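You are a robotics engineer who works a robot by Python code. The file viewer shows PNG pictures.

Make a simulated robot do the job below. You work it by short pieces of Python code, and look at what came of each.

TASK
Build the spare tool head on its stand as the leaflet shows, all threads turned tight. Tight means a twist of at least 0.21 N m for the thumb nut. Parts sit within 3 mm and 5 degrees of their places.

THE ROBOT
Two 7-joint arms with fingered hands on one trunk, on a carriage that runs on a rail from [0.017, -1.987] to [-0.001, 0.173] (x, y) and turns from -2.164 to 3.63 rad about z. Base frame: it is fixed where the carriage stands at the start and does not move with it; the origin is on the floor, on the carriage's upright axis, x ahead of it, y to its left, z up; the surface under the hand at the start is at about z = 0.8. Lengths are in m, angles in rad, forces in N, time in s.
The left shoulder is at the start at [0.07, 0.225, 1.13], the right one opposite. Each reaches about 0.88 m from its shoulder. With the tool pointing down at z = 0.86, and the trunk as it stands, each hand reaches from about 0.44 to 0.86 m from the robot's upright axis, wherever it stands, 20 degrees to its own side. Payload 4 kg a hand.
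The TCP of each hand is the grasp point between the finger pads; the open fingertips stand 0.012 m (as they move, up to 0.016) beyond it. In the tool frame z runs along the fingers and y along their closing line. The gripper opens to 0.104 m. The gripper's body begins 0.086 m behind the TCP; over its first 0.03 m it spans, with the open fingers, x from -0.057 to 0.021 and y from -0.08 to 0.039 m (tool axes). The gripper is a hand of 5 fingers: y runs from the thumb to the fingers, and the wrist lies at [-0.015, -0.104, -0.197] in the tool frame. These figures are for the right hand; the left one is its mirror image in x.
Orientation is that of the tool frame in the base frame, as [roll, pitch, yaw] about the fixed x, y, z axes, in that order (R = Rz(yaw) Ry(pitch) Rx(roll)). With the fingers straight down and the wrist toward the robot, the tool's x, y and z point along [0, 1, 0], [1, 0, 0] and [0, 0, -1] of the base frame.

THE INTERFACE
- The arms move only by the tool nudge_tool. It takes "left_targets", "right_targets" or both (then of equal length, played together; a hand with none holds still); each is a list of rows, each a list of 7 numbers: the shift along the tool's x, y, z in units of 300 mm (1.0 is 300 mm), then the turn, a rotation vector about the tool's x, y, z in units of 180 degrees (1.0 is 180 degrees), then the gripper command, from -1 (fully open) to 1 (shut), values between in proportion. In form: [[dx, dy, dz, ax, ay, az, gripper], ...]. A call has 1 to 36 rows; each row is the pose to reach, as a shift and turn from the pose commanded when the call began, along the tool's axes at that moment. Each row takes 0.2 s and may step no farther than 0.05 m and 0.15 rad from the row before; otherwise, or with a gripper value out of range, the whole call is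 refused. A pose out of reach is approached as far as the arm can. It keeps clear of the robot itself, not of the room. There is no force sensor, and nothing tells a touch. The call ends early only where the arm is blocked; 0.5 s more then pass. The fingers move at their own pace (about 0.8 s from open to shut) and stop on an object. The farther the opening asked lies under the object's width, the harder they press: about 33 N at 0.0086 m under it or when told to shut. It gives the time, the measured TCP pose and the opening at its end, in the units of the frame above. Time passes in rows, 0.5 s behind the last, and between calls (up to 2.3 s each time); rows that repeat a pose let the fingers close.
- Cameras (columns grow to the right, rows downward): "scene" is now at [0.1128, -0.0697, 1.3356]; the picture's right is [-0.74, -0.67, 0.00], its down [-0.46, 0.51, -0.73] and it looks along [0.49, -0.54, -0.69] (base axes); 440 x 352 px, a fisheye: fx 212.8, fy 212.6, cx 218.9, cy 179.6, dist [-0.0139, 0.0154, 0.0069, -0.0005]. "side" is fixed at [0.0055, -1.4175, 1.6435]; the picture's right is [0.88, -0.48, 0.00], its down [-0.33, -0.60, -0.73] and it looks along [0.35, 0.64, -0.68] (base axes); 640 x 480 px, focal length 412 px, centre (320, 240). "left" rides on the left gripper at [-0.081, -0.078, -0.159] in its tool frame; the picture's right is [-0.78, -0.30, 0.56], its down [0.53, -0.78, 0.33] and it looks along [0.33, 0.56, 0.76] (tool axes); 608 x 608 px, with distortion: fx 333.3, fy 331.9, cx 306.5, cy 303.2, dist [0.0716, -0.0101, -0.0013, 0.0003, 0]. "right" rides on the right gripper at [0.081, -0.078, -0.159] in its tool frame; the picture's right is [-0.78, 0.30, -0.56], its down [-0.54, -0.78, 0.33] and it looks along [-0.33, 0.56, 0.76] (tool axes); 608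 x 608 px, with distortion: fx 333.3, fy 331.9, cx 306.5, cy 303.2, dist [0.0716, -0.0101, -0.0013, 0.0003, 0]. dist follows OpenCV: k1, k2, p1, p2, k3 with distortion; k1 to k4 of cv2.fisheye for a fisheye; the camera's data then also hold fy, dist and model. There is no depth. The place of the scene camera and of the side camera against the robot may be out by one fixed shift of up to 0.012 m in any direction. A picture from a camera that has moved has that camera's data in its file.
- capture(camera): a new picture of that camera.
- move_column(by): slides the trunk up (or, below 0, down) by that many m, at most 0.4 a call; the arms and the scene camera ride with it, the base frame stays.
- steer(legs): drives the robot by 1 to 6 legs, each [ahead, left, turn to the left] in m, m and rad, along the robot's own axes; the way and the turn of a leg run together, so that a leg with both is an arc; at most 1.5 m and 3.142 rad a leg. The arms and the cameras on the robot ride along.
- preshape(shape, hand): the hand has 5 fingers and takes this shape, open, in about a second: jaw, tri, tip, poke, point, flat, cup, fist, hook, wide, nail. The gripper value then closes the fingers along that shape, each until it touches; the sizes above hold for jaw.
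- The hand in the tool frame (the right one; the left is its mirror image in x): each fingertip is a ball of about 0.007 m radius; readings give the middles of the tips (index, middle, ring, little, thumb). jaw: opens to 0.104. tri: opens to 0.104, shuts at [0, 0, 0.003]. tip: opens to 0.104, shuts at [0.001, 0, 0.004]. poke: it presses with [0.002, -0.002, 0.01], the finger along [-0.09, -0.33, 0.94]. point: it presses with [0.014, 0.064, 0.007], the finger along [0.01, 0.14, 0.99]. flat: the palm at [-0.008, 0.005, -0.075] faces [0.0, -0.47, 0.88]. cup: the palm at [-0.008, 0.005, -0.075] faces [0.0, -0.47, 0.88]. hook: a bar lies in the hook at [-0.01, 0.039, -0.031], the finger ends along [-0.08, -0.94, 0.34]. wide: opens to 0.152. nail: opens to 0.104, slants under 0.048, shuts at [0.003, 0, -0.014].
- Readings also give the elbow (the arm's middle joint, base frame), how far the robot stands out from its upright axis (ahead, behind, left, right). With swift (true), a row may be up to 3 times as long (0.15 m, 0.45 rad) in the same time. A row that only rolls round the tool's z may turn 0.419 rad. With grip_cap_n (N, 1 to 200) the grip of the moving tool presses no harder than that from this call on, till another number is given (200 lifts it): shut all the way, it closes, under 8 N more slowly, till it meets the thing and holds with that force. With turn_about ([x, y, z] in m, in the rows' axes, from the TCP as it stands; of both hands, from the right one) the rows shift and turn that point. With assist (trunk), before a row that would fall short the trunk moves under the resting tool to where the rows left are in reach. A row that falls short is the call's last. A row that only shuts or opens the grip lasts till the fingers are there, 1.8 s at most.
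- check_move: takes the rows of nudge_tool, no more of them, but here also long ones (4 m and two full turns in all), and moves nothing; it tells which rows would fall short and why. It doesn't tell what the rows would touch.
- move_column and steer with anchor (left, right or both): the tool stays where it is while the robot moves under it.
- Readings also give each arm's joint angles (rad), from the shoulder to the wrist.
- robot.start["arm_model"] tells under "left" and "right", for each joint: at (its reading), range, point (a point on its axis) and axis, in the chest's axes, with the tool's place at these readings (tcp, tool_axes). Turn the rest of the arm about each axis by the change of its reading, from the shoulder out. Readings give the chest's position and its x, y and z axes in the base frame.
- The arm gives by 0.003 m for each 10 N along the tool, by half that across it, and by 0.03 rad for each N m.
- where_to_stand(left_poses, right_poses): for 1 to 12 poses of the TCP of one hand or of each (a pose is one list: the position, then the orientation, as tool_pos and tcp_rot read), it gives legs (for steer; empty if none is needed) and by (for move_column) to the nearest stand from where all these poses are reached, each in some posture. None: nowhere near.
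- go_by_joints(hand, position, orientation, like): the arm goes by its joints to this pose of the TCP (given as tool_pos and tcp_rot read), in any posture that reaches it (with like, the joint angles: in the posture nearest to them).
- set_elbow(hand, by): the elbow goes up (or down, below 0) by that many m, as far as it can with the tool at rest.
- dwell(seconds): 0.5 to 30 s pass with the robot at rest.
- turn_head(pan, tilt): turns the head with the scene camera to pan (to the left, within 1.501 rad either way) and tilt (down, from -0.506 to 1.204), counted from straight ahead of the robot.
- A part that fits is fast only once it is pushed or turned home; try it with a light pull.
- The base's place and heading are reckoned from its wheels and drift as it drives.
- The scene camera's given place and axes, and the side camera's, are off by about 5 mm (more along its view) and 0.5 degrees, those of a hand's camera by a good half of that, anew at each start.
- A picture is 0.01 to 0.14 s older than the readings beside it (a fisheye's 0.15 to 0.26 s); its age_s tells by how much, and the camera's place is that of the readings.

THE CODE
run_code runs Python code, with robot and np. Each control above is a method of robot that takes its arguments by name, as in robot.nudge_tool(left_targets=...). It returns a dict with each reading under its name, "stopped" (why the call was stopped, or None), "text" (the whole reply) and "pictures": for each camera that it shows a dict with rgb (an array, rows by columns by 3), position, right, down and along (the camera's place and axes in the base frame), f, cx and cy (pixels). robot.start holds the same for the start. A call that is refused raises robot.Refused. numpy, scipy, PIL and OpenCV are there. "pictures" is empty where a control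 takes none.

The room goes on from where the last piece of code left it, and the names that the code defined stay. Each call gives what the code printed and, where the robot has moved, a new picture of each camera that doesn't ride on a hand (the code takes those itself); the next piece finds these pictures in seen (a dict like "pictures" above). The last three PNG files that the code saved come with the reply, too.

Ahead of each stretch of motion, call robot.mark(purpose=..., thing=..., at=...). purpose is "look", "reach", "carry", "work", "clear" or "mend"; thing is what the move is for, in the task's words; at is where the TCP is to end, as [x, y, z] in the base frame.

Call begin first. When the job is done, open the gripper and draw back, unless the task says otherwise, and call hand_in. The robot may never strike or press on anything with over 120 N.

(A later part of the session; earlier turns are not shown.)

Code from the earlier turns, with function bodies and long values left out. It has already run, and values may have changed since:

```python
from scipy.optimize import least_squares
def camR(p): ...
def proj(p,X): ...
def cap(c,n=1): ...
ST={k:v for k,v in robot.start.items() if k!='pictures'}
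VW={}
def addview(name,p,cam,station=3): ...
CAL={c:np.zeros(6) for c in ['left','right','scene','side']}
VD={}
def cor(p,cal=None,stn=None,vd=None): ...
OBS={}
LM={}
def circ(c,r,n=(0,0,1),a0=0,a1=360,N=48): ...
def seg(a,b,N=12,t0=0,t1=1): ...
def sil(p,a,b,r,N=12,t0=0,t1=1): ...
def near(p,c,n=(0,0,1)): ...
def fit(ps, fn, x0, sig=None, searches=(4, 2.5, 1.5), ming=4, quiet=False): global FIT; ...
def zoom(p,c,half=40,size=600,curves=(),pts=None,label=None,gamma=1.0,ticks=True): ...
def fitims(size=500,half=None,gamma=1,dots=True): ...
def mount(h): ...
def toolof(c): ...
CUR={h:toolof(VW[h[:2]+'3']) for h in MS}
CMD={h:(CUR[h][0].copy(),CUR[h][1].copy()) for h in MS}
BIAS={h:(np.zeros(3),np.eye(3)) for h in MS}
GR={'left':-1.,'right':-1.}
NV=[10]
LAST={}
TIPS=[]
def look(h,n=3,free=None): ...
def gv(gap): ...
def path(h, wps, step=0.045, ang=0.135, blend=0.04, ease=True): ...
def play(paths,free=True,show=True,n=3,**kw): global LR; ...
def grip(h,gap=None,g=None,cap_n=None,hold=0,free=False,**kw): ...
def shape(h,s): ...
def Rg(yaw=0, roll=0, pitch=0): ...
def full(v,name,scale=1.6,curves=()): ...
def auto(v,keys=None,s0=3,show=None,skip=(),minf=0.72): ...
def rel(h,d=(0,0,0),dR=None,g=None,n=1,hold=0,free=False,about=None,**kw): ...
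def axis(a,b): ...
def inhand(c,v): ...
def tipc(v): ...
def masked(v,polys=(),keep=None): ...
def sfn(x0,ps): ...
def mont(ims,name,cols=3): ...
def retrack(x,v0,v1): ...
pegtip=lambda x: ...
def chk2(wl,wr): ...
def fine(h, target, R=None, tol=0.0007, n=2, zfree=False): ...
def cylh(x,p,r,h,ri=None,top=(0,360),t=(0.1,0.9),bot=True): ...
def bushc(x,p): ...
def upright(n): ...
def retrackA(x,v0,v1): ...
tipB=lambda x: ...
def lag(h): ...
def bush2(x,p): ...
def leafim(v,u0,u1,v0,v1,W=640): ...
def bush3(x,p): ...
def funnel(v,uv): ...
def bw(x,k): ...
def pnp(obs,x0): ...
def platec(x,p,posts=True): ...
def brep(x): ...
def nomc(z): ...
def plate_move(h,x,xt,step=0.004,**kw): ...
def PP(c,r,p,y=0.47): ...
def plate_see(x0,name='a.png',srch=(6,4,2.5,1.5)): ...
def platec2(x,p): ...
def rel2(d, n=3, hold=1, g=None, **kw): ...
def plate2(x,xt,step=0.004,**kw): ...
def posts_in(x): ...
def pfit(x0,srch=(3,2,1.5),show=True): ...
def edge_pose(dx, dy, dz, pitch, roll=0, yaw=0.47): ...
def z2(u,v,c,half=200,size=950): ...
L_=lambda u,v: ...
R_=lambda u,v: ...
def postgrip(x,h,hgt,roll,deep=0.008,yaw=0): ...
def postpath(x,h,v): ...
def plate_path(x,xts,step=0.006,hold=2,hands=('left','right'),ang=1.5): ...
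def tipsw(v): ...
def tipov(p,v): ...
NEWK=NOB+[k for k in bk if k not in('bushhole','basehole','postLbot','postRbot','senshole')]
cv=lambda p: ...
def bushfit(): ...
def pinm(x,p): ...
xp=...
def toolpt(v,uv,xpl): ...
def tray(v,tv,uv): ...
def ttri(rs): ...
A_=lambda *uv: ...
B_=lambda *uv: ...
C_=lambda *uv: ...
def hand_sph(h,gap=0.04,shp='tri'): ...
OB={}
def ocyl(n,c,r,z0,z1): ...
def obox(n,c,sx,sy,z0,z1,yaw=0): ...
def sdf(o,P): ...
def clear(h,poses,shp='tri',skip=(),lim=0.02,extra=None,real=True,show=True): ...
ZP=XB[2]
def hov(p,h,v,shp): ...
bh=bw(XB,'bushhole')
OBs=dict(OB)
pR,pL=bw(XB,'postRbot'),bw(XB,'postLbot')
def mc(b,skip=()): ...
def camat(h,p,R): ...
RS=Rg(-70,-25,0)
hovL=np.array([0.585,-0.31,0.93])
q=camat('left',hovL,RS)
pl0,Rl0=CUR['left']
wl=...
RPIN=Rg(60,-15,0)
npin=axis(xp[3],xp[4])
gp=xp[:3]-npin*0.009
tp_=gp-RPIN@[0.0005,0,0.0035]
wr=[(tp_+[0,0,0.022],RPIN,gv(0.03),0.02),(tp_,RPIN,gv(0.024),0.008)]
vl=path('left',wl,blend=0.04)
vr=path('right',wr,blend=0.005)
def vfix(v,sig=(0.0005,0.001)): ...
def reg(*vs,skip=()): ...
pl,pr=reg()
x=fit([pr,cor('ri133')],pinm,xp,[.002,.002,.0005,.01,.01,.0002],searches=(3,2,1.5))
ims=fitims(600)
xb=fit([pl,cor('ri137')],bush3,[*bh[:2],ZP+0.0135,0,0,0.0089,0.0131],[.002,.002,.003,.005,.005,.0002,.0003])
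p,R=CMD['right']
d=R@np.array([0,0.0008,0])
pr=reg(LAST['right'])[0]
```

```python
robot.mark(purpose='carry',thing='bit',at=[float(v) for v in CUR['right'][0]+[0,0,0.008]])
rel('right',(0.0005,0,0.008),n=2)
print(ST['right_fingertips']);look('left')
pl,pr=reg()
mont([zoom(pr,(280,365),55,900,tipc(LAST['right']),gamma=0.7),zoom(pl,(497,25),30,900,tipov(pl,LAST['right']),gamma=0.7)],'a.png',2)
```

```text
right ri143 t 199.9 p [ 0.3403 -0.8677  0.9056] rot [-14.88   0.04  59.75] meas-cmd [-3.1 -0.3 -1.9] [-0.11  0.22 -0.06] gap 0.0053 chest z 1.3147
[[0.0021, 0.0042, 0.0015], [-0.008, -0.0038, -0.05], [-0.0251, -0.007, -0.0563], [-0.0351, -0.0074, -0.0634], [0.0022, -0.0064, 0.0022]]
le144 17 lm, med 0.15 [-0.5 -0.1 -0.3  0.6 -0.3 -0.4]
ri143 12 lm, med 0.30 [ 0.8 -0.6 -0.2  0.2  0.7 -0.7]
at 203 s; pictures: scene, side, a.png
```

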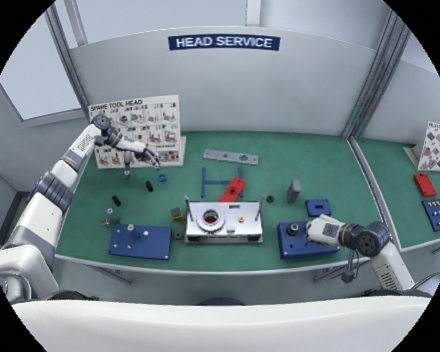

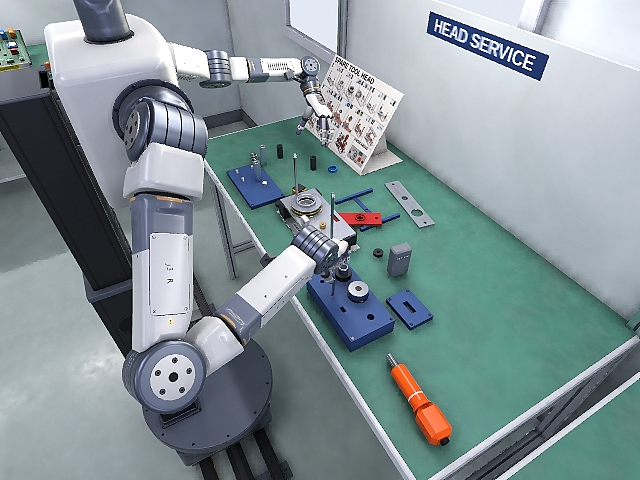

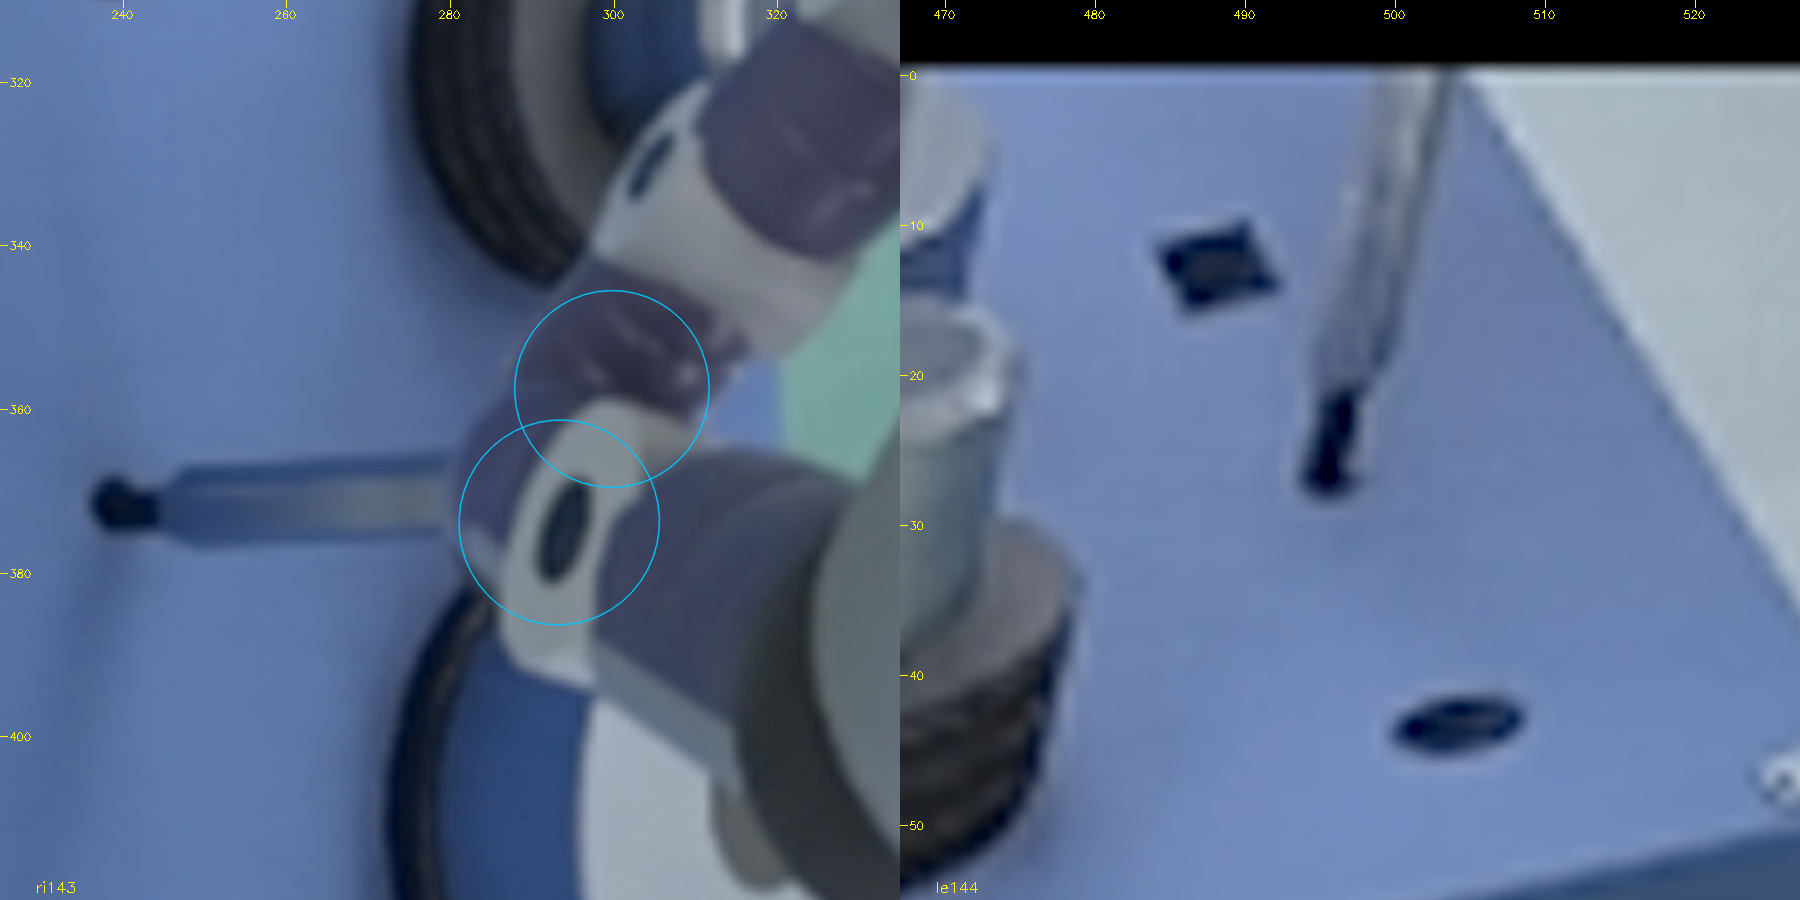

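```python
def fixview(cam,n=4):
    c=cap(cam,n);NV[0]+=1;name=cam[:2]+str(NV[0]);addview(name,c,cam);return name
sv=fixview('side',6);sc=fixview('scene',6)
ps_,pc_=cor(sv),cor(sc)
cvp=[(seg(xp[:3],xp[:3]-npin*0.06,8,0,1),0)]
mont([zoom(ps_,xp[:3],25,900,cvp+tipov(ps_,LAST['right'])),zoom(ps_,xp[:3],25,900),zoom(pc_,xp[:3],20,900,cvp+tipov(pc_,LAST['right'])),zoom(pc_,xp[:3],20,900)],'a.png',2)
p=cor('ri143');a=[]
for v in['ri141','ri142','ri143']:
    p=cor(v);a.append(zoom(p,(285,365),50,640,[(q,0) for q in sil(p,xp[:3],xp[:3]-npin*0.052,0.0033,10,0,1)]+[(circ(LM['pinbot'],0.002),2)],gamma=0.6))
mont(a,'b.png');print(LR['text'])
```

```text
time_s: 199.9
left_tool_pos: [0.5823, -0.3087, 0.9307]
left_tcp_rot: [3.138, 0.439, 0.352]
left_finger_gap: 0.0973
left_shape: tri
left_fingertips: [[-0.0092, 0.0584, 0.0023], [0.0085, 0.0592, 0.0044], [0.025, -0.0073, -0.0553], [0.0371, -0.0077, -0.0619], [0.0003, -0.0594, 0.0022]]
left_joint angles: [0.988, 0.593, -0.909, 0.719, 1.791, -1.552, -1.133]
left_elbow: [0.3258, -0.1914, 1.1661]
right_tool_pos: [0.3415, -0.8669, 0.9059]
right_tcp_rot: [3.141, 0.262, 2.613]
right_finger_gap: 0.0053
right_shape: tip
right_fingertips: [[0.0021, 0.0042, 0.0015], [-0.008, -0.0038, -0.05], [-0.0251, -0.007, -0.0563], [-0.0351, -0.0074, -0.0634], [0.0022, -0.0064, 0.0022]]
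right_joint angles: [-0.571, 0.754, 0.122, 2.295, 0.932, -0.977, -0.801]
right_elbow: [-0.0425, -1.0544, 1.0982]
right joints allow a turn about the tool's z of: [1.047, -4.014]
trunk travel left (down, up): [-0.81, 0.13]
robot x, y, heading: [0.0077, -0.588, -0.001]
stands out: [0.677, 0.228, 0.986, 1.616]
chest position: [0.0041, -0.5919, 1.3147]
chest axes: [[1.0, -0.001, 0.0006], [0.001, 1.0, -0.0002], [-0.0006, 0.0002, 1.0]]
head pan, tilt: [-0.002, 0.951]
at 210 s; pictures: a.png, b.png
```

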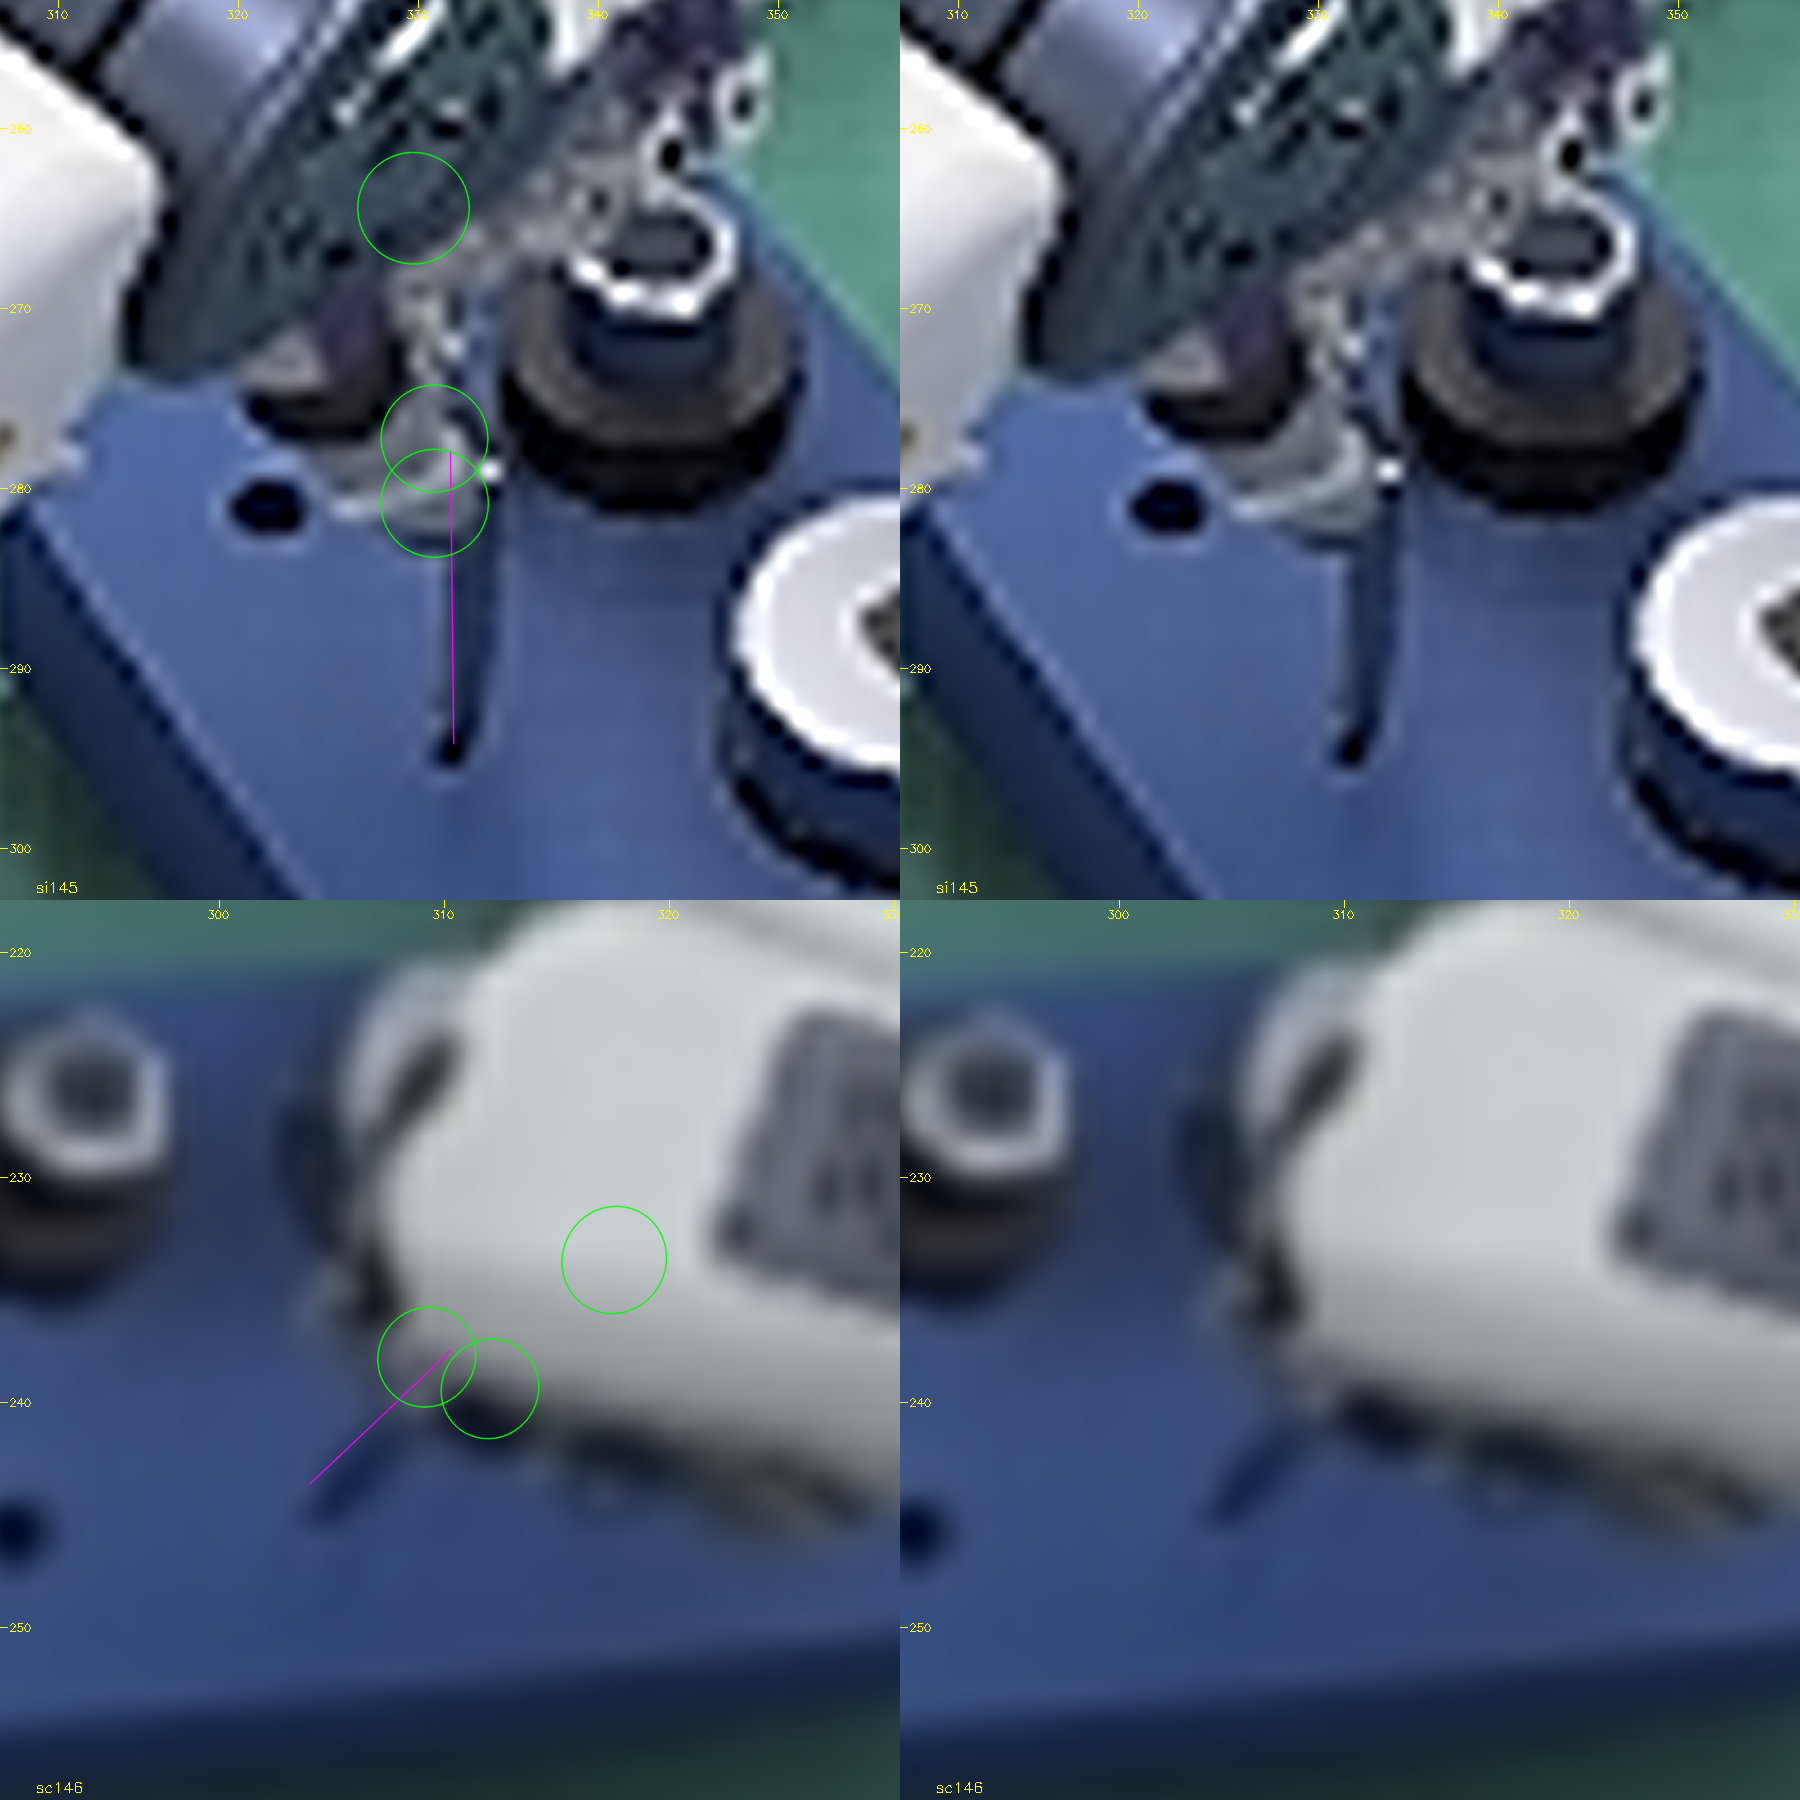

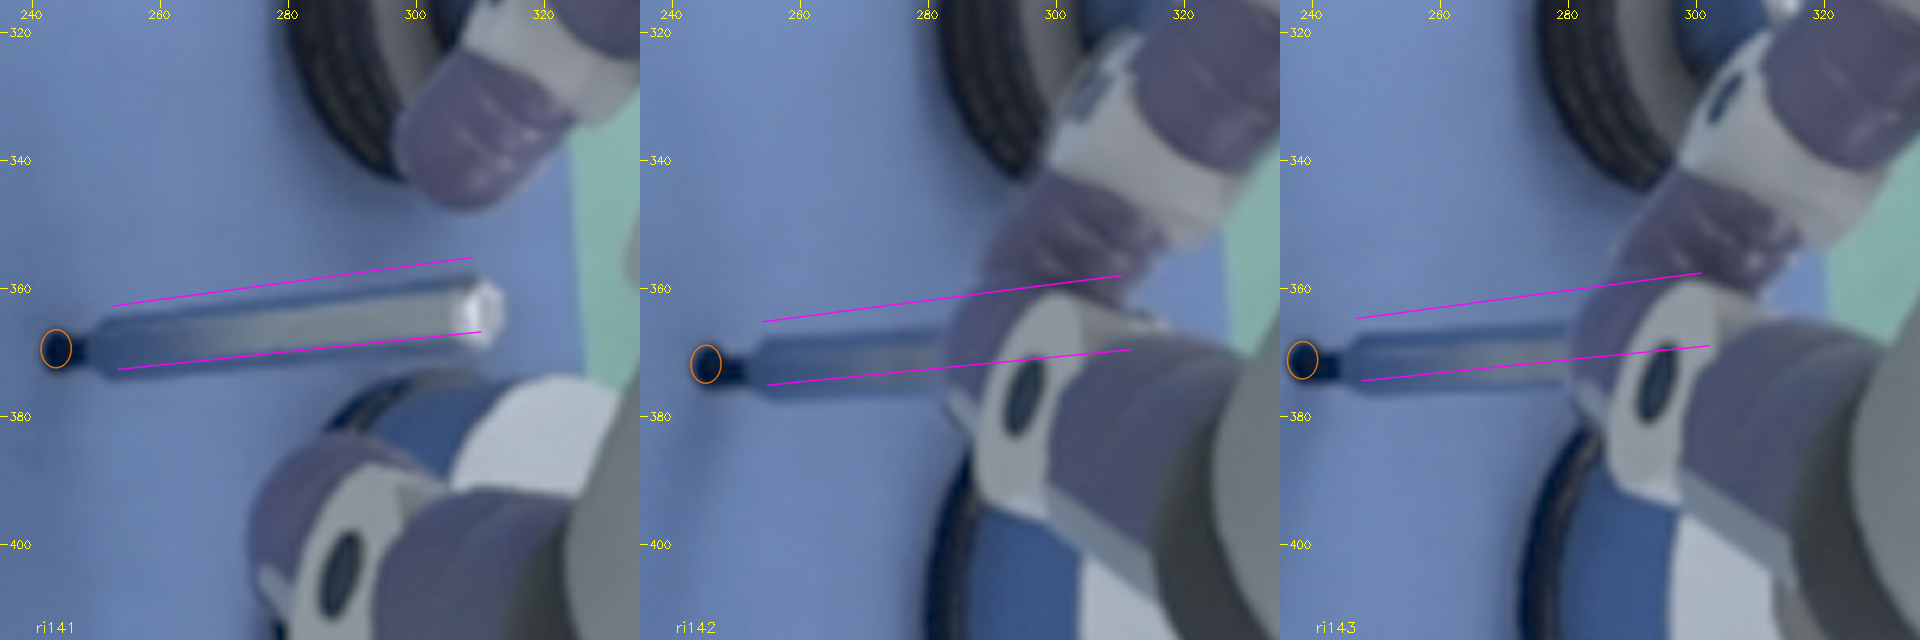

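```python
robot.mark(purpose='mend',thing='bit',at=[float(v) for v in CUR['right'][0]])
grip('right',gap=0.024,free=True)
look('left');sv=fixview('side',6);pl,pr=reg();print(auto(sv,NEWK));vfix(sv);ps_=cor(sv)
def pinhex(x,p,L=0.0605):
    # x: base xy at rack top, tilt a,b
    n=axis(x[2],x[3]);b=np.r_[x[:2],0.844];V=[]
    for k in range(6):
        a=np.radians(30+60*k+x[4]);e=np.array([np.cos(a),np.sin(a),0])*0.003666;V.append(e-n*(e@n))
    w=np.cross(n,p['position']-b);s=np.array(V)@w
    return [seg(b+n*0.009+V[i],b+n*(L-0.004)+V[i],24,0,1) for i in(s.argmin(),s.argmax())]+[circ(b+n*L,0.0016,n,N=12)]
x0=np.r_[LM['pinbot'][:2],0.05,-0.02,0]
mont([zoom(pr,np.r_[x0[:2],0.875],45,640,pinhex(x0,pr),gamma=0.6),zoom(pl,np.r_[x0[:2],0.86],20,640,pinhex(x0,pl),gamma=0.6),zoom(ps_,np.r_[x0[:2],0.875],16,640,pinhex(x0,ps_),gamma=0.6)],'a.png')
```

```text
right ri147 t 211.4 p [ 0.3424 -0.8683  0.9067] rot [-15.16  -0.05  59.65] meas-cmd [-1.  -0.9 -0.9] [-0.18 -0.07 -0.16] gap 0.0274 chest z 1.3162
 tips [[0.0003, 0.0193, 0.0038], [-0.0097, -0.0044, -0.048], [-0.0252, -0.0073, -0.0547], [-0.0365, -0.0088, -0.0619], [0.0001, -0.0207, 0.0037]]
le148 18 lm, med 0.22 [ 0.  -0.2  0.   0.2 -0.2 -0.5]
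ri147 11 lm, med 0.28 [ 0.7 -0.9  0.2  1.1  0.5 -0.9]
['greyholeL', 'greymid', 'greybig', 'greyholeR', 'redhole', 'Hscrew', 'rackFL', 'rackFR', 'rackBL', 'rackBR', 'rackhole', 'holdBL', 'holdBR', 'holdFL', 'holdFR', 'pegFR', 'blk1top', 'blk2top', 'nutL', 'nutR', 'baseBL', 'baseBR', 'baseFL', 'postLtop']
at 217 s; pictures: scene, side, a.png
```

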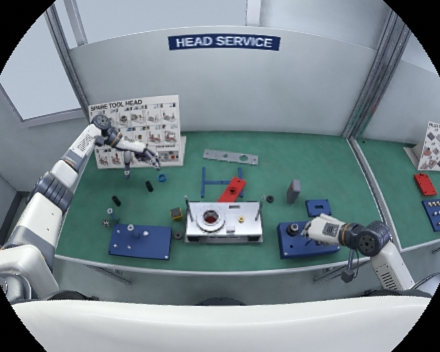

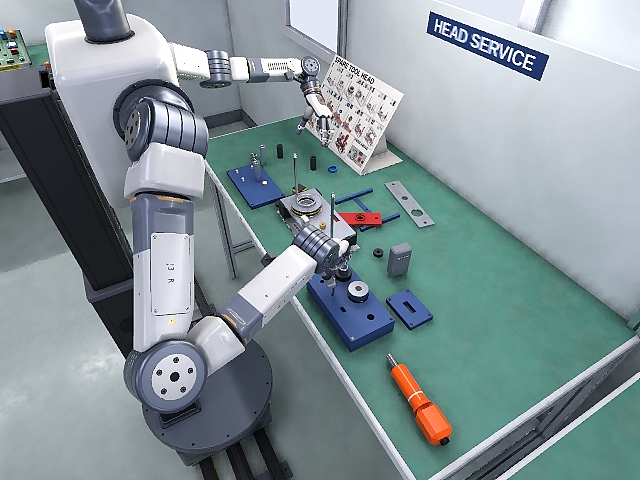

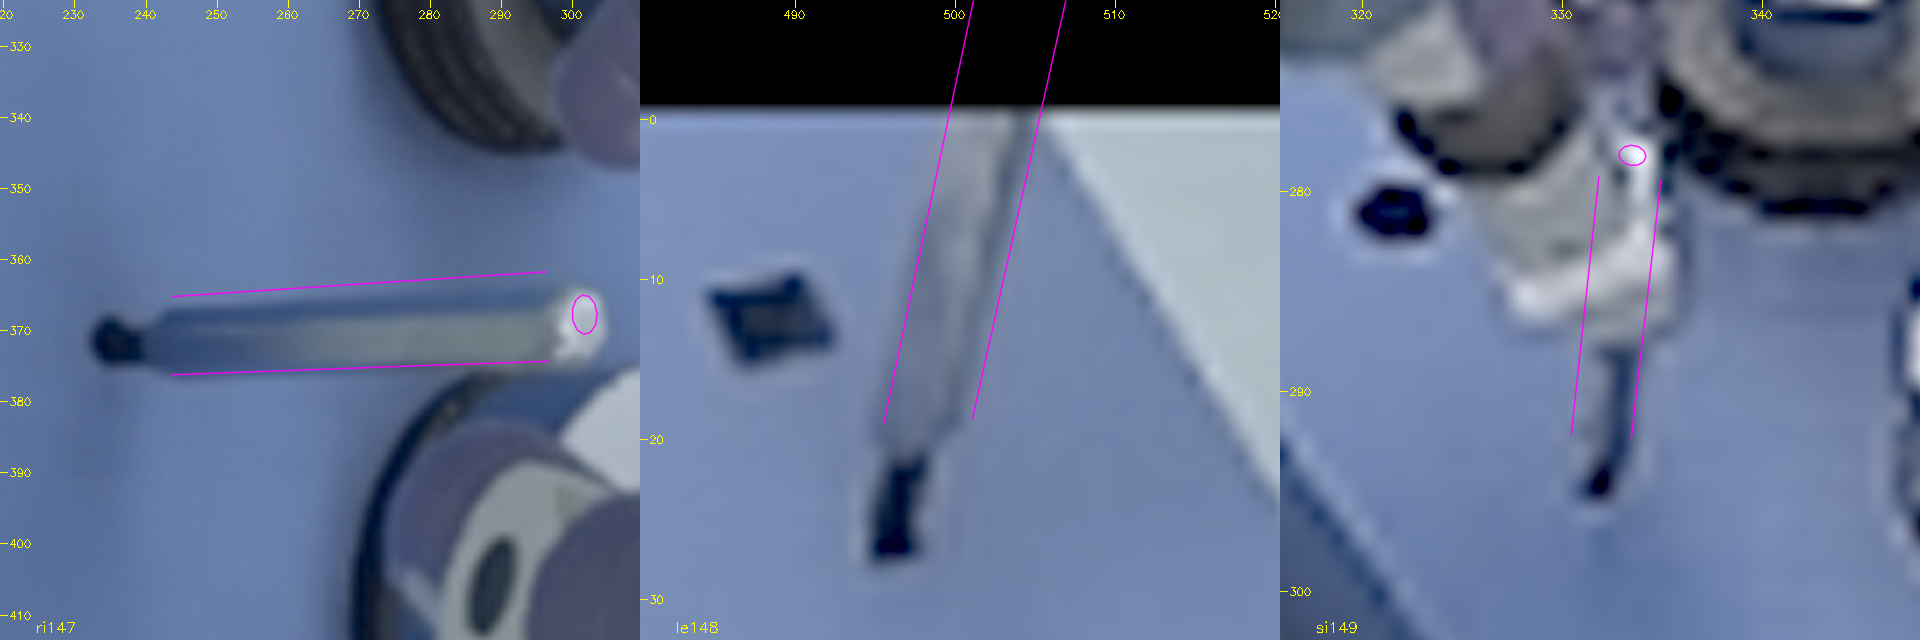

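```python
def hexedges(p,b,n,yaw,t0,t1,Rr=0.00346,inner=True,N=20):
    V=[]
    for k in range(6):
        a=np.radians(30+60*k+yaw);e=np.array([np.cos(a),np.sin(a),0])*Rr;V.append(e-n*(e@n))
    V=np.array(V);v=p['position']-b;s=V@np.cross(n,v);ii=[s.argmin(),s.argmax()]
    if inner: ii+=[i for i in range(6) if i not in ii and V[i]@v>0]
    return [seg(b+n*t0+V[i],b+n*t1+V[i],N,0,1) for i in ii]
def pinm2(x,p):
    n=axis(x[2],x[3]);b=np.r_[x[:2],0.844];L=0.0605
    if p['cam']=='right': return hexedges(p,b,n,np.degrees(x[4]),0.012,0.054,inner=False)+hexedges(p,b,n,np.degrees(x[4]),0.03,0.054)[2:]+[circ(b+n*L,0.002,n,N=12,a0=near(p,b)+100,a1=near(p,b)+260)]+sil(p,b+n*0.001,b+n*0.005,0.0015,5)
    if p['cam']=='left': return hexedges(p,b,n,np.degrees(x[4]),0.012,0.036,inner=False)+sil(p,b+n*0.001,b+n*0.005,0.0015,5)
    return hexedges(p,b,n,np.degrees(x[4]),0.008,0.018,inner=False,N=4)
x=fit([pr,pl,ps_],pinm2,[0.3420,-0.8685,0.06,-0.03,0.25],[.001,.001,.05,.05,.2],searches=(1.5,1.2,1),ming=2.5);mont(fitims(640,gamma=0.6),'a.png')
print(np.degrees(x[4]));xpin=x.copy();n=axis(x[2],x[3])
for hh in(0.045,0.05):
    g=np.r_[x[:2],0.844]+n*hh;print(g,inhand(g,LAST['right'])*1000)
print(VD[LAST['right']]*1000,CAL['right']*1000)
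```

```text
fit [ 0.3419 -0.8688  0.0491 -0.0258  0.1396] sd [ 0.32  0.19  7.95  5.08 38.8 ] inl 124/160 med 0.15
7.997950242473048
[ 0.3441 -0.87    0.8889] [ 2.453  -0.6125 17.6928]
[ 0.3443 -0.8701  0.8939] [ 0.8806 -0.5956 12.9465]
[ 0.6643 -0.8911  0.2165  1.15    0.4691 -0.8914] [-1.078  -0.3267 -1.543  -3.4508  2.0906  3.5127]
at 217 s; pictures: a.png
```

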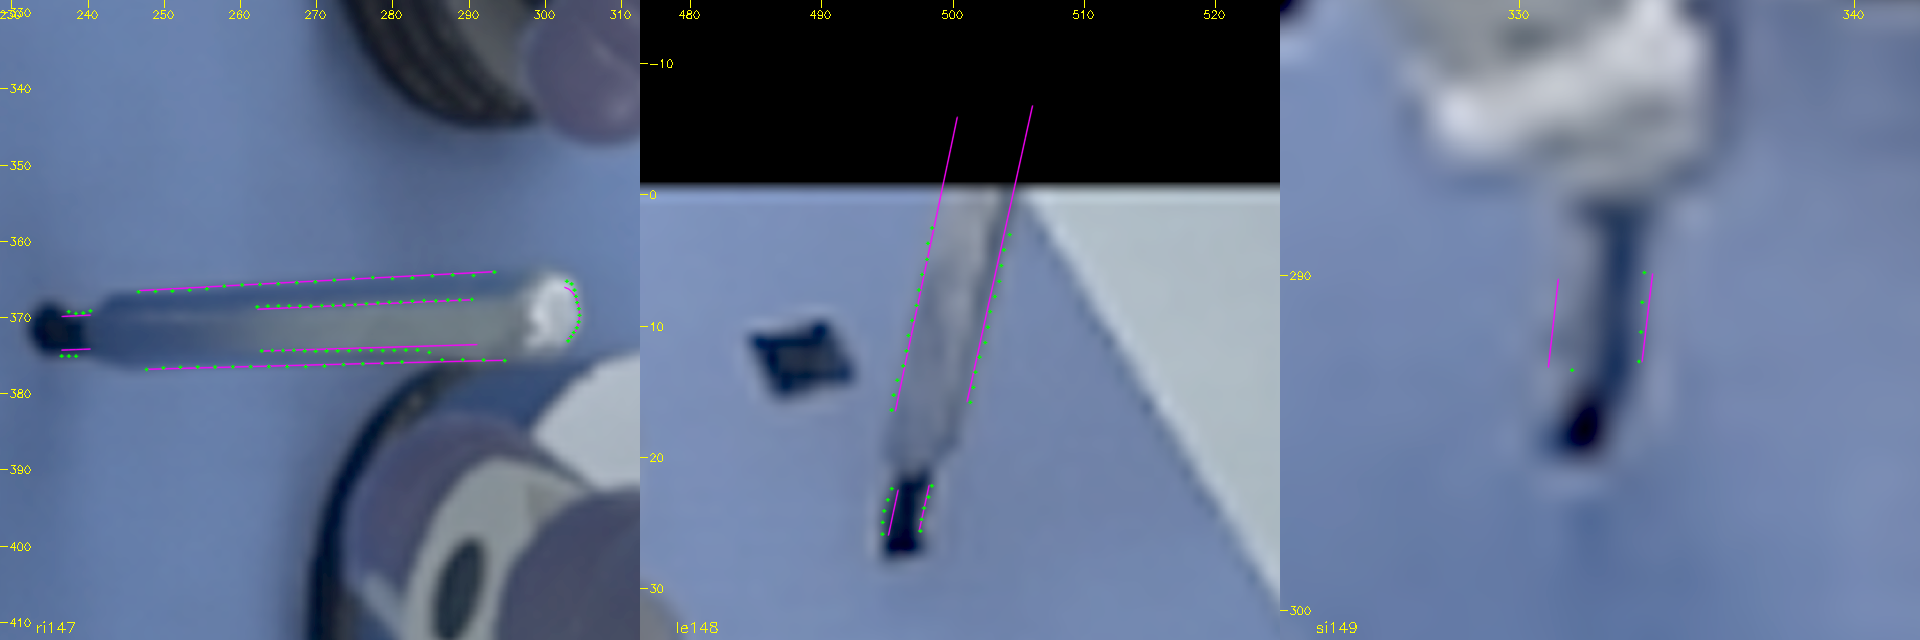

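```python
def toolc(v):
    # tool pose that goes with the landmark-corrected camera pose
    a=cor(v,vd={});b=cor(v);Q=camR(b).T@camR(a);tp,tR=toolof(v);return b['position']+Q@(tp-a['position']),Q@tR
def inh(c,v): tp,tR=toolc(v);return (np.asarray(c)-tp)@tR
def pin_at(x,v,z=0.0035):
    n=axis(x[2],x[3]);a=inh(np.r_[x[:2],0.844],v);b=inh(np.r_[x[:2],0.844]+n*0.0605,v);t=(z-a[2])/(b[2]-a[2]);return np.round((a+t*(b-a))*1000,2),round((1-t)*60.5,1)
print(pin_at(xpin,LAST['right']))
R2=Rg(68,-15,0);g=np.r_[xpin[:2],0.844]+n*0.047;tgt=g-R2@[0.001,-0.0005,0.0035]
tc,Rc=toolc(LAST['right']);d=tgt-tc;print(d*1000)
robot.mark(purpose='mend',thing='bit',at=[float(v) for v in tgt])
rel('right',d,dR=R2@Rc.T,g=gv(0.016),n=3,hold=1,free=True)
def pinfit():
    global pl,pr,ps_
    look('left');sv=fixview('side',4);pl,pr=reg();auto(sv,NEWK);vfix(sv);ps_=cor(sv)
    x=fit([pr,pl,ps_],pinm2,xpin,[.0005,.0005,.02,.02,.2],searches=(2,1.2,1),ming=2.5);mont(fitims(640,gamma=0.6),'a.png');print(pin_at(x,LAST['right']),ST['right_fingertips']);return x
x=pinfit()
```

```text
(array([-2.35, -1.81,  3.5 ]), np.float64(-0.1))
[  1.415   -2.3676 -12.7007]
right ri150 t 218.8 p [ 0.3442 -0.8706  0.8959] rot [-14.68   0.14  67.64] meas-cmd [-0.6 -0.8  1.1] [-0.16  0.21 -0.44] gap 0.0171 chest z 1.3162
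le151 17 lm, med 0.23 [ 0.  -0.2  0.   0.2 -0.2 -0.5]
ri150 11 lm, med 0.22 [-0.1 -0.4  0.3  0.2 -0.3 -0.3]
fit [ 0.3416 -0.8691  0.0622 -0.0083  0.1902] sd [ 0.26  0.18  7.52  4.92 43.86] inl 135/160 med 0.19
(array([0.67, 0.63, 3.5 ]), np.float64(12.3)) [[0.0018, 0.0104, 0.0025], [-0.0092, -0.0037, -0.0484], [-0.0251, -0.007, -0.0569], [-0.0375, -0.0067, -0.0626], [0.0011, -0.0108, 0.0005]]
at 224 s; pictures: scene, side, a.png
```

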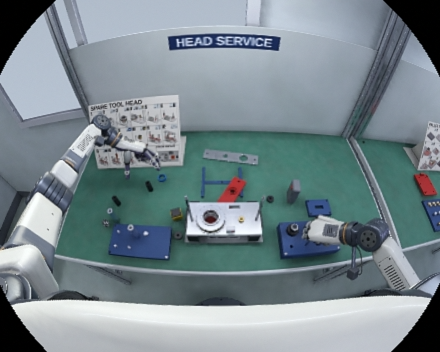

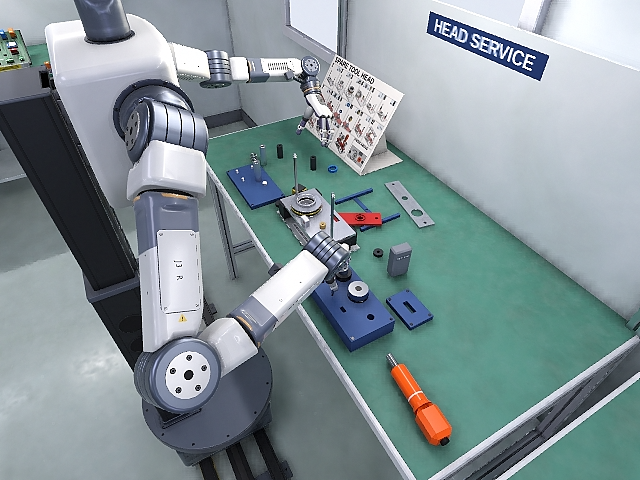

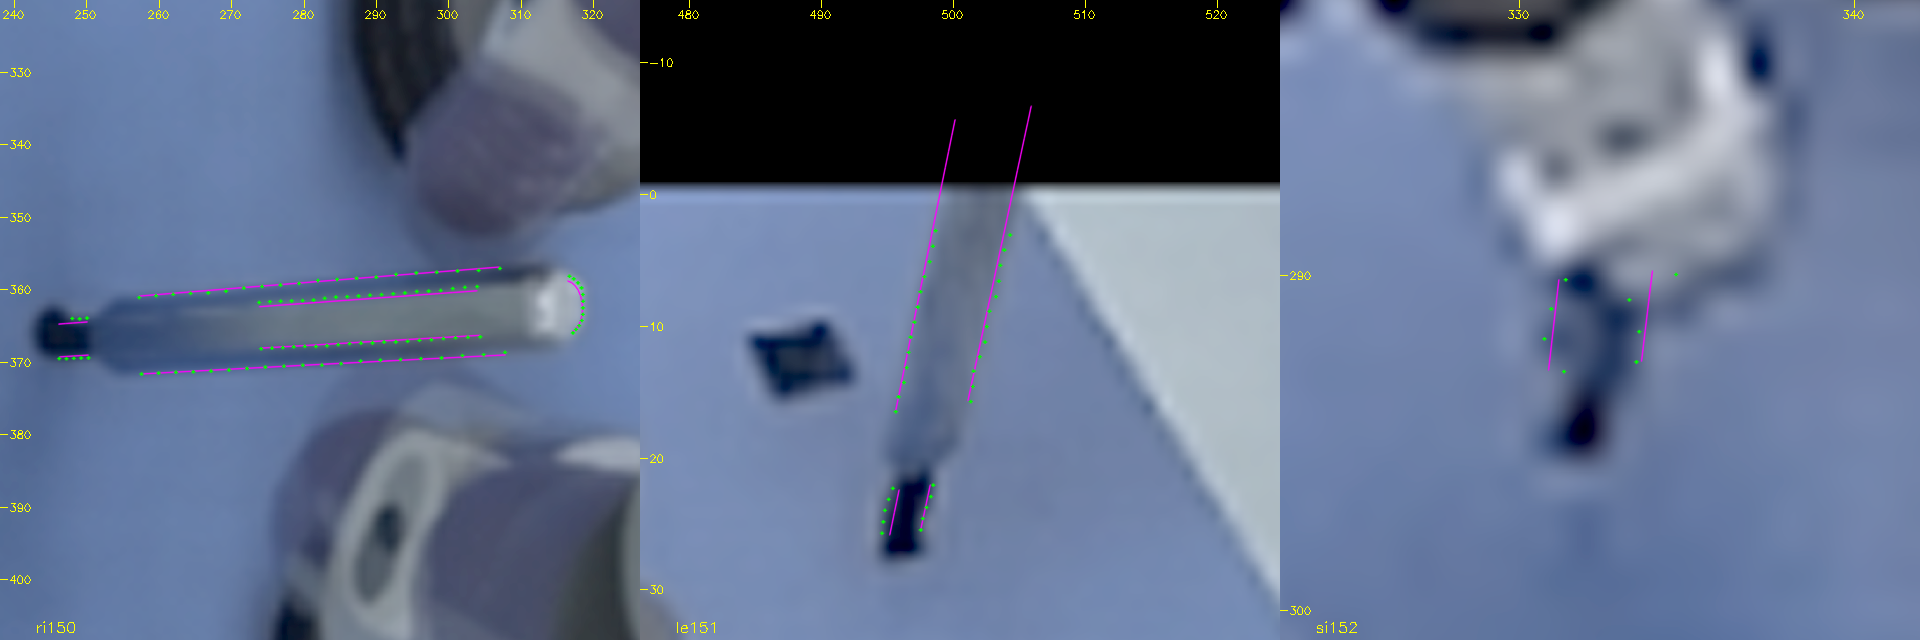

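```python
xpin=x.copy()
robot.mark(purpose='mend',thing='bit',at=[float(v) for v in CUR['right'][0]])
p,R=CMD['right'];d=R@np.array([-0.0004,0.0007,0])
play({'right':[(p+d,R,GR['right']),(p+d,R,1.0),(p+d,R,1.0),(p+d,R,1.0)]},free=False,grip_cap_n=6)
print(ST['right_fingertips'])
look('left');sv=fixview('side',3);pl,pr=reg();ps_=cor(sv)
mont([zoom(pr,(285,365),50,640,tipc(LAST['right'])+pinm2(xpin,pr),gamma=0.6),zoom(pl,np.r_[x0[:2],0.86],20,640,pinm2(xpin,pl),gamma=0.6),zoom(ps_,np.r_[x0[:2],0.875],16,640,pinm2(xpin,ps_),gamma=0.6)],'a.png')
```

```text
right ri153 t 225.9 p [ 0.3443 -0.8686  0.8976] rot [-14.85   0.14  68.14] meas-cmd [-1.1  0.7  2.7] [-0.22  0.06  0.06] gap 0.0006 chest z 1.3162
[[0.0014, 0.0071, 0.0039], [-0.0087, -0.0029, -0.0553], [-0.0243, -0.007, -0.0629], [-0.036, -0.0072, -0.068], [0.0009, -0.0093, 0.0036]]
le154 17 lm, med 0.22 [ 0.1 -0.2  0.   0.3 -0.1 -0.4]
ri153 11 lm, med 0.56 [-1.   0.1  1.2  0.1 -1.   0.4]
at 230 s; pictures: scene, side, a.png
```

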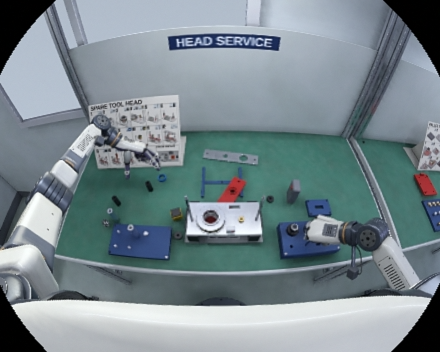

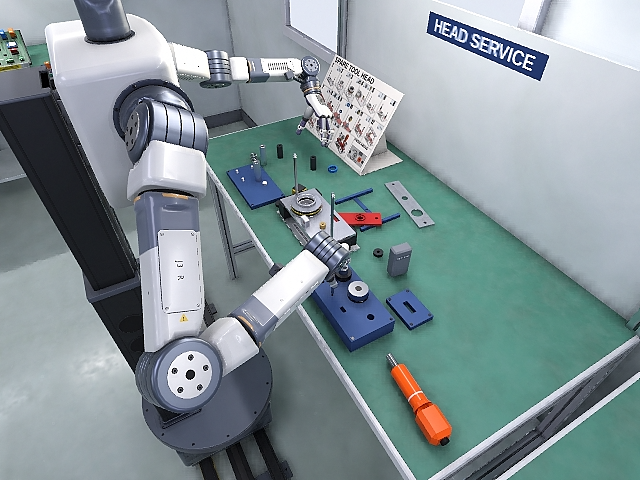

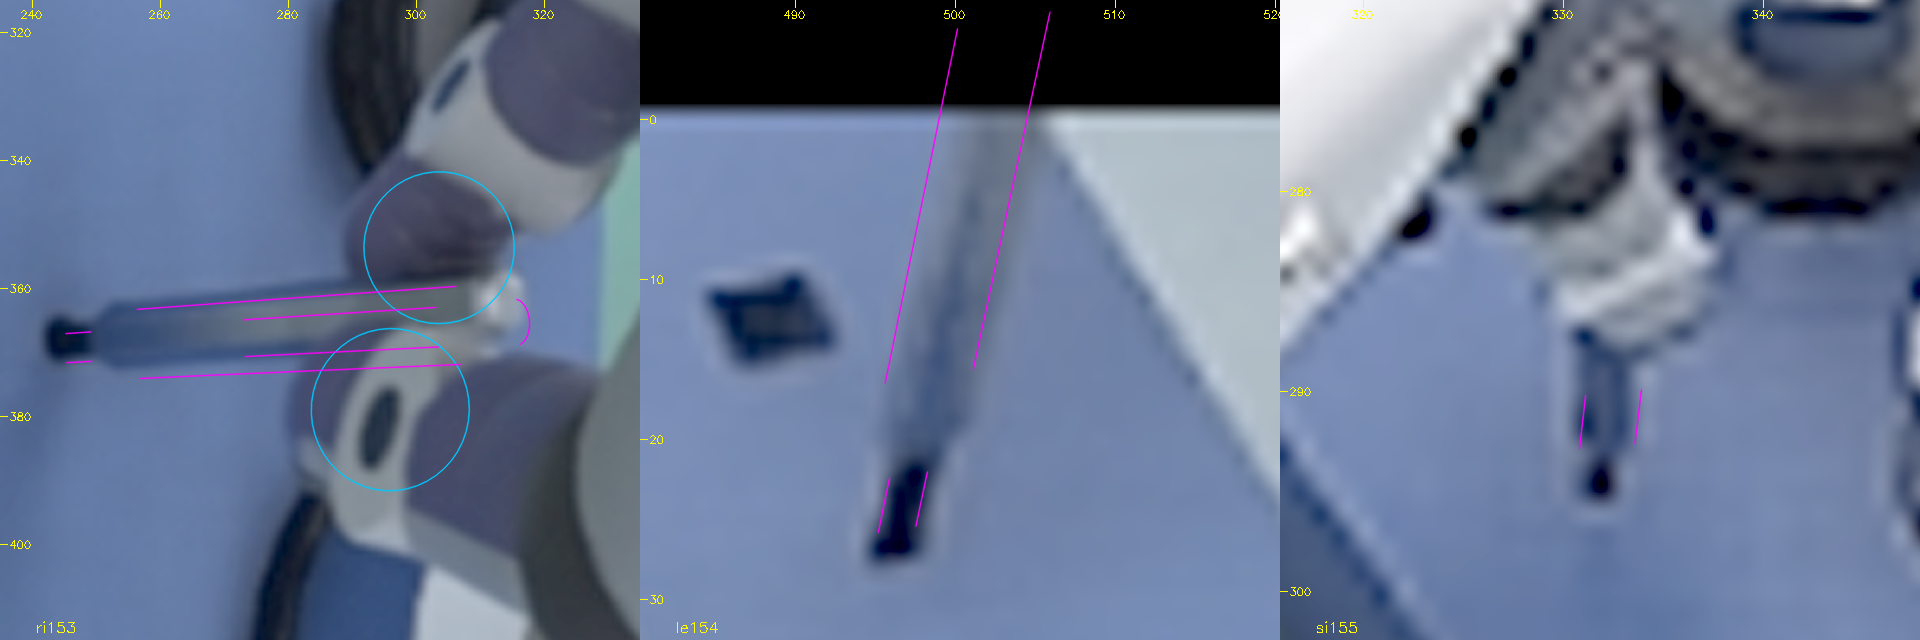

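```python
look('right',5);look('left',5);sv=fixview('side',4);pl,pr=reg();auto(sv,NEWK);vfix(sv);ps_=cor(sv)
prm=masked(LAST['right'],[[(281,368),(300,364),(330,368),(330,420),(270,420)]])
x=fit([prm,pl,ps_],pinm2,[0.3410,-0.8685,0.01,0.02,0.2],[.001,.001,.03,.03,.3],searches=(2,1.2,1),ming=2.5);mont(fitims(640,gamma=0.6),'a.png');print(pin_at(x,LAST['right']),ST['right_fingertips'])
mont([zoom(pr,(300,365),32,950,gamma=0.55),zoom(pr,(300,365),32,950,tipc(LAST['right']),gamma=0.55)],'b.png',2)
print([(t[1],round(t[2],2),t[3],t[4][0],t[4][1],t[4][4]) for t in TIPS if t[2]>0.9][:14])
```

```text
le157 18 lm, med 0.21 [ 0.1 -0.2 -0.   0.2 -0.2 -0.5]
ri156 10 lm, med 0.52 [-0.9  0.1  1.4  0.  -1.2  0.1]
fit [ 0.342  -0.8686 -0.0169  0.014   0.115 ] sd [ 0.35  0.2   7.61  5.19 43.32] inl 118/160 med 0.15
(array([ 4.17, -0.79,  3.5 ]), np.float64(13.0)) [[0.0014, 0.0071, 0.0039], [-0.0087, -0.0029, -0.0553], [-0.0243, -0.007, -0.0629], [-0.036, -0.0072, -0.068], [0.0009, -0.0093, 0.0036]]
[('tri', 1, 0.0588, [-0.0086, 0.0351, 0.004], [0.009, 0.0305, 0.0042], [-0.0003, -0.0407, 0.0024]), ('tri', 1.0, 0.0474, [-0.0093, 0.0192, 0.0052], [0.0082, 0.0272, 0.0039], [-0.0003, -0.0407, 0.0024]), ('tri', 1.0, 0.036, [-0.0101, 0.0187, 0.0052], [0.0087, 0.0185, 0.0016], [-0.0004, -0.0367, 0.0028]), ('tri', 1.0, 0.0351, [-0.0101, 0.0187, 0.0052], [0.0086, 0.0194, 0.0027], [-0.0004, -0.0367, 0.0028]), ('tri', 1.0, 0.0359, [-0.0082, 0.0186, 0.0049], [0.008, 0.0175, 0.0018], [-0.0022, -0.0368, 0.0032]), ('tri', 1.0, 0.0358, [-0.0082, 0.0186, 0.0049], [0.0081, 0.0188, 0.0014], [0.0007, -0.0374, 0.0022]), ('tri', 1.0, 0.0365, [-0.0087, 0.0192, 0.0052], [0.0081, 0.0188, 0.0014], [-0.0001, -0.0386, 0.0026]), ('tri', 1, 0.0812, [0.0094, 0.0482, 0.0049], [-0.009, 0.0502, 0.0041], [-0.0003, -0.0489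, 0.0032]), ('tri', 1.0, 0.0816, [0.0094, 0.0482, 0.0049], [-0.0091, 0.0498, 0.0037], [-0.0003, -0.0489, 0.0032]), ('tri', 1.0, 0.0816, [0.0094, 0.0482, 0.0049], [-0.0091, 0.0498, 0.0037], [-0.0003, -0.0489, 0.0032]), ('tri', 1.0, 0.0813, [0.0094, 0.0482, 0.0049], [-0.0091, 0.0498, 0.0037], [-0.0003, -0.0489, 0.0032]), ('tri', 1, 0.0111, [0.0083, 0.0109, 0.0042], [-0.009, 0.0118, 0.0026], [0.0003, -0.0132, 0.0018]), ('tri', 1.0, 0.011, [0.0083, 0.0109, 0.0042], [-0.009, 0.0118, 0.0026], [0.0003, -0.0132, 0.0018]), ('tri', 1.0, 0.011, [0.0083, 0.0109, 0.0042], [-0.009, 0.0118, 0.0026], [-0.0008, -0.0131, 0.0014])]
at 238 s; pictures: a.png, b.png
```

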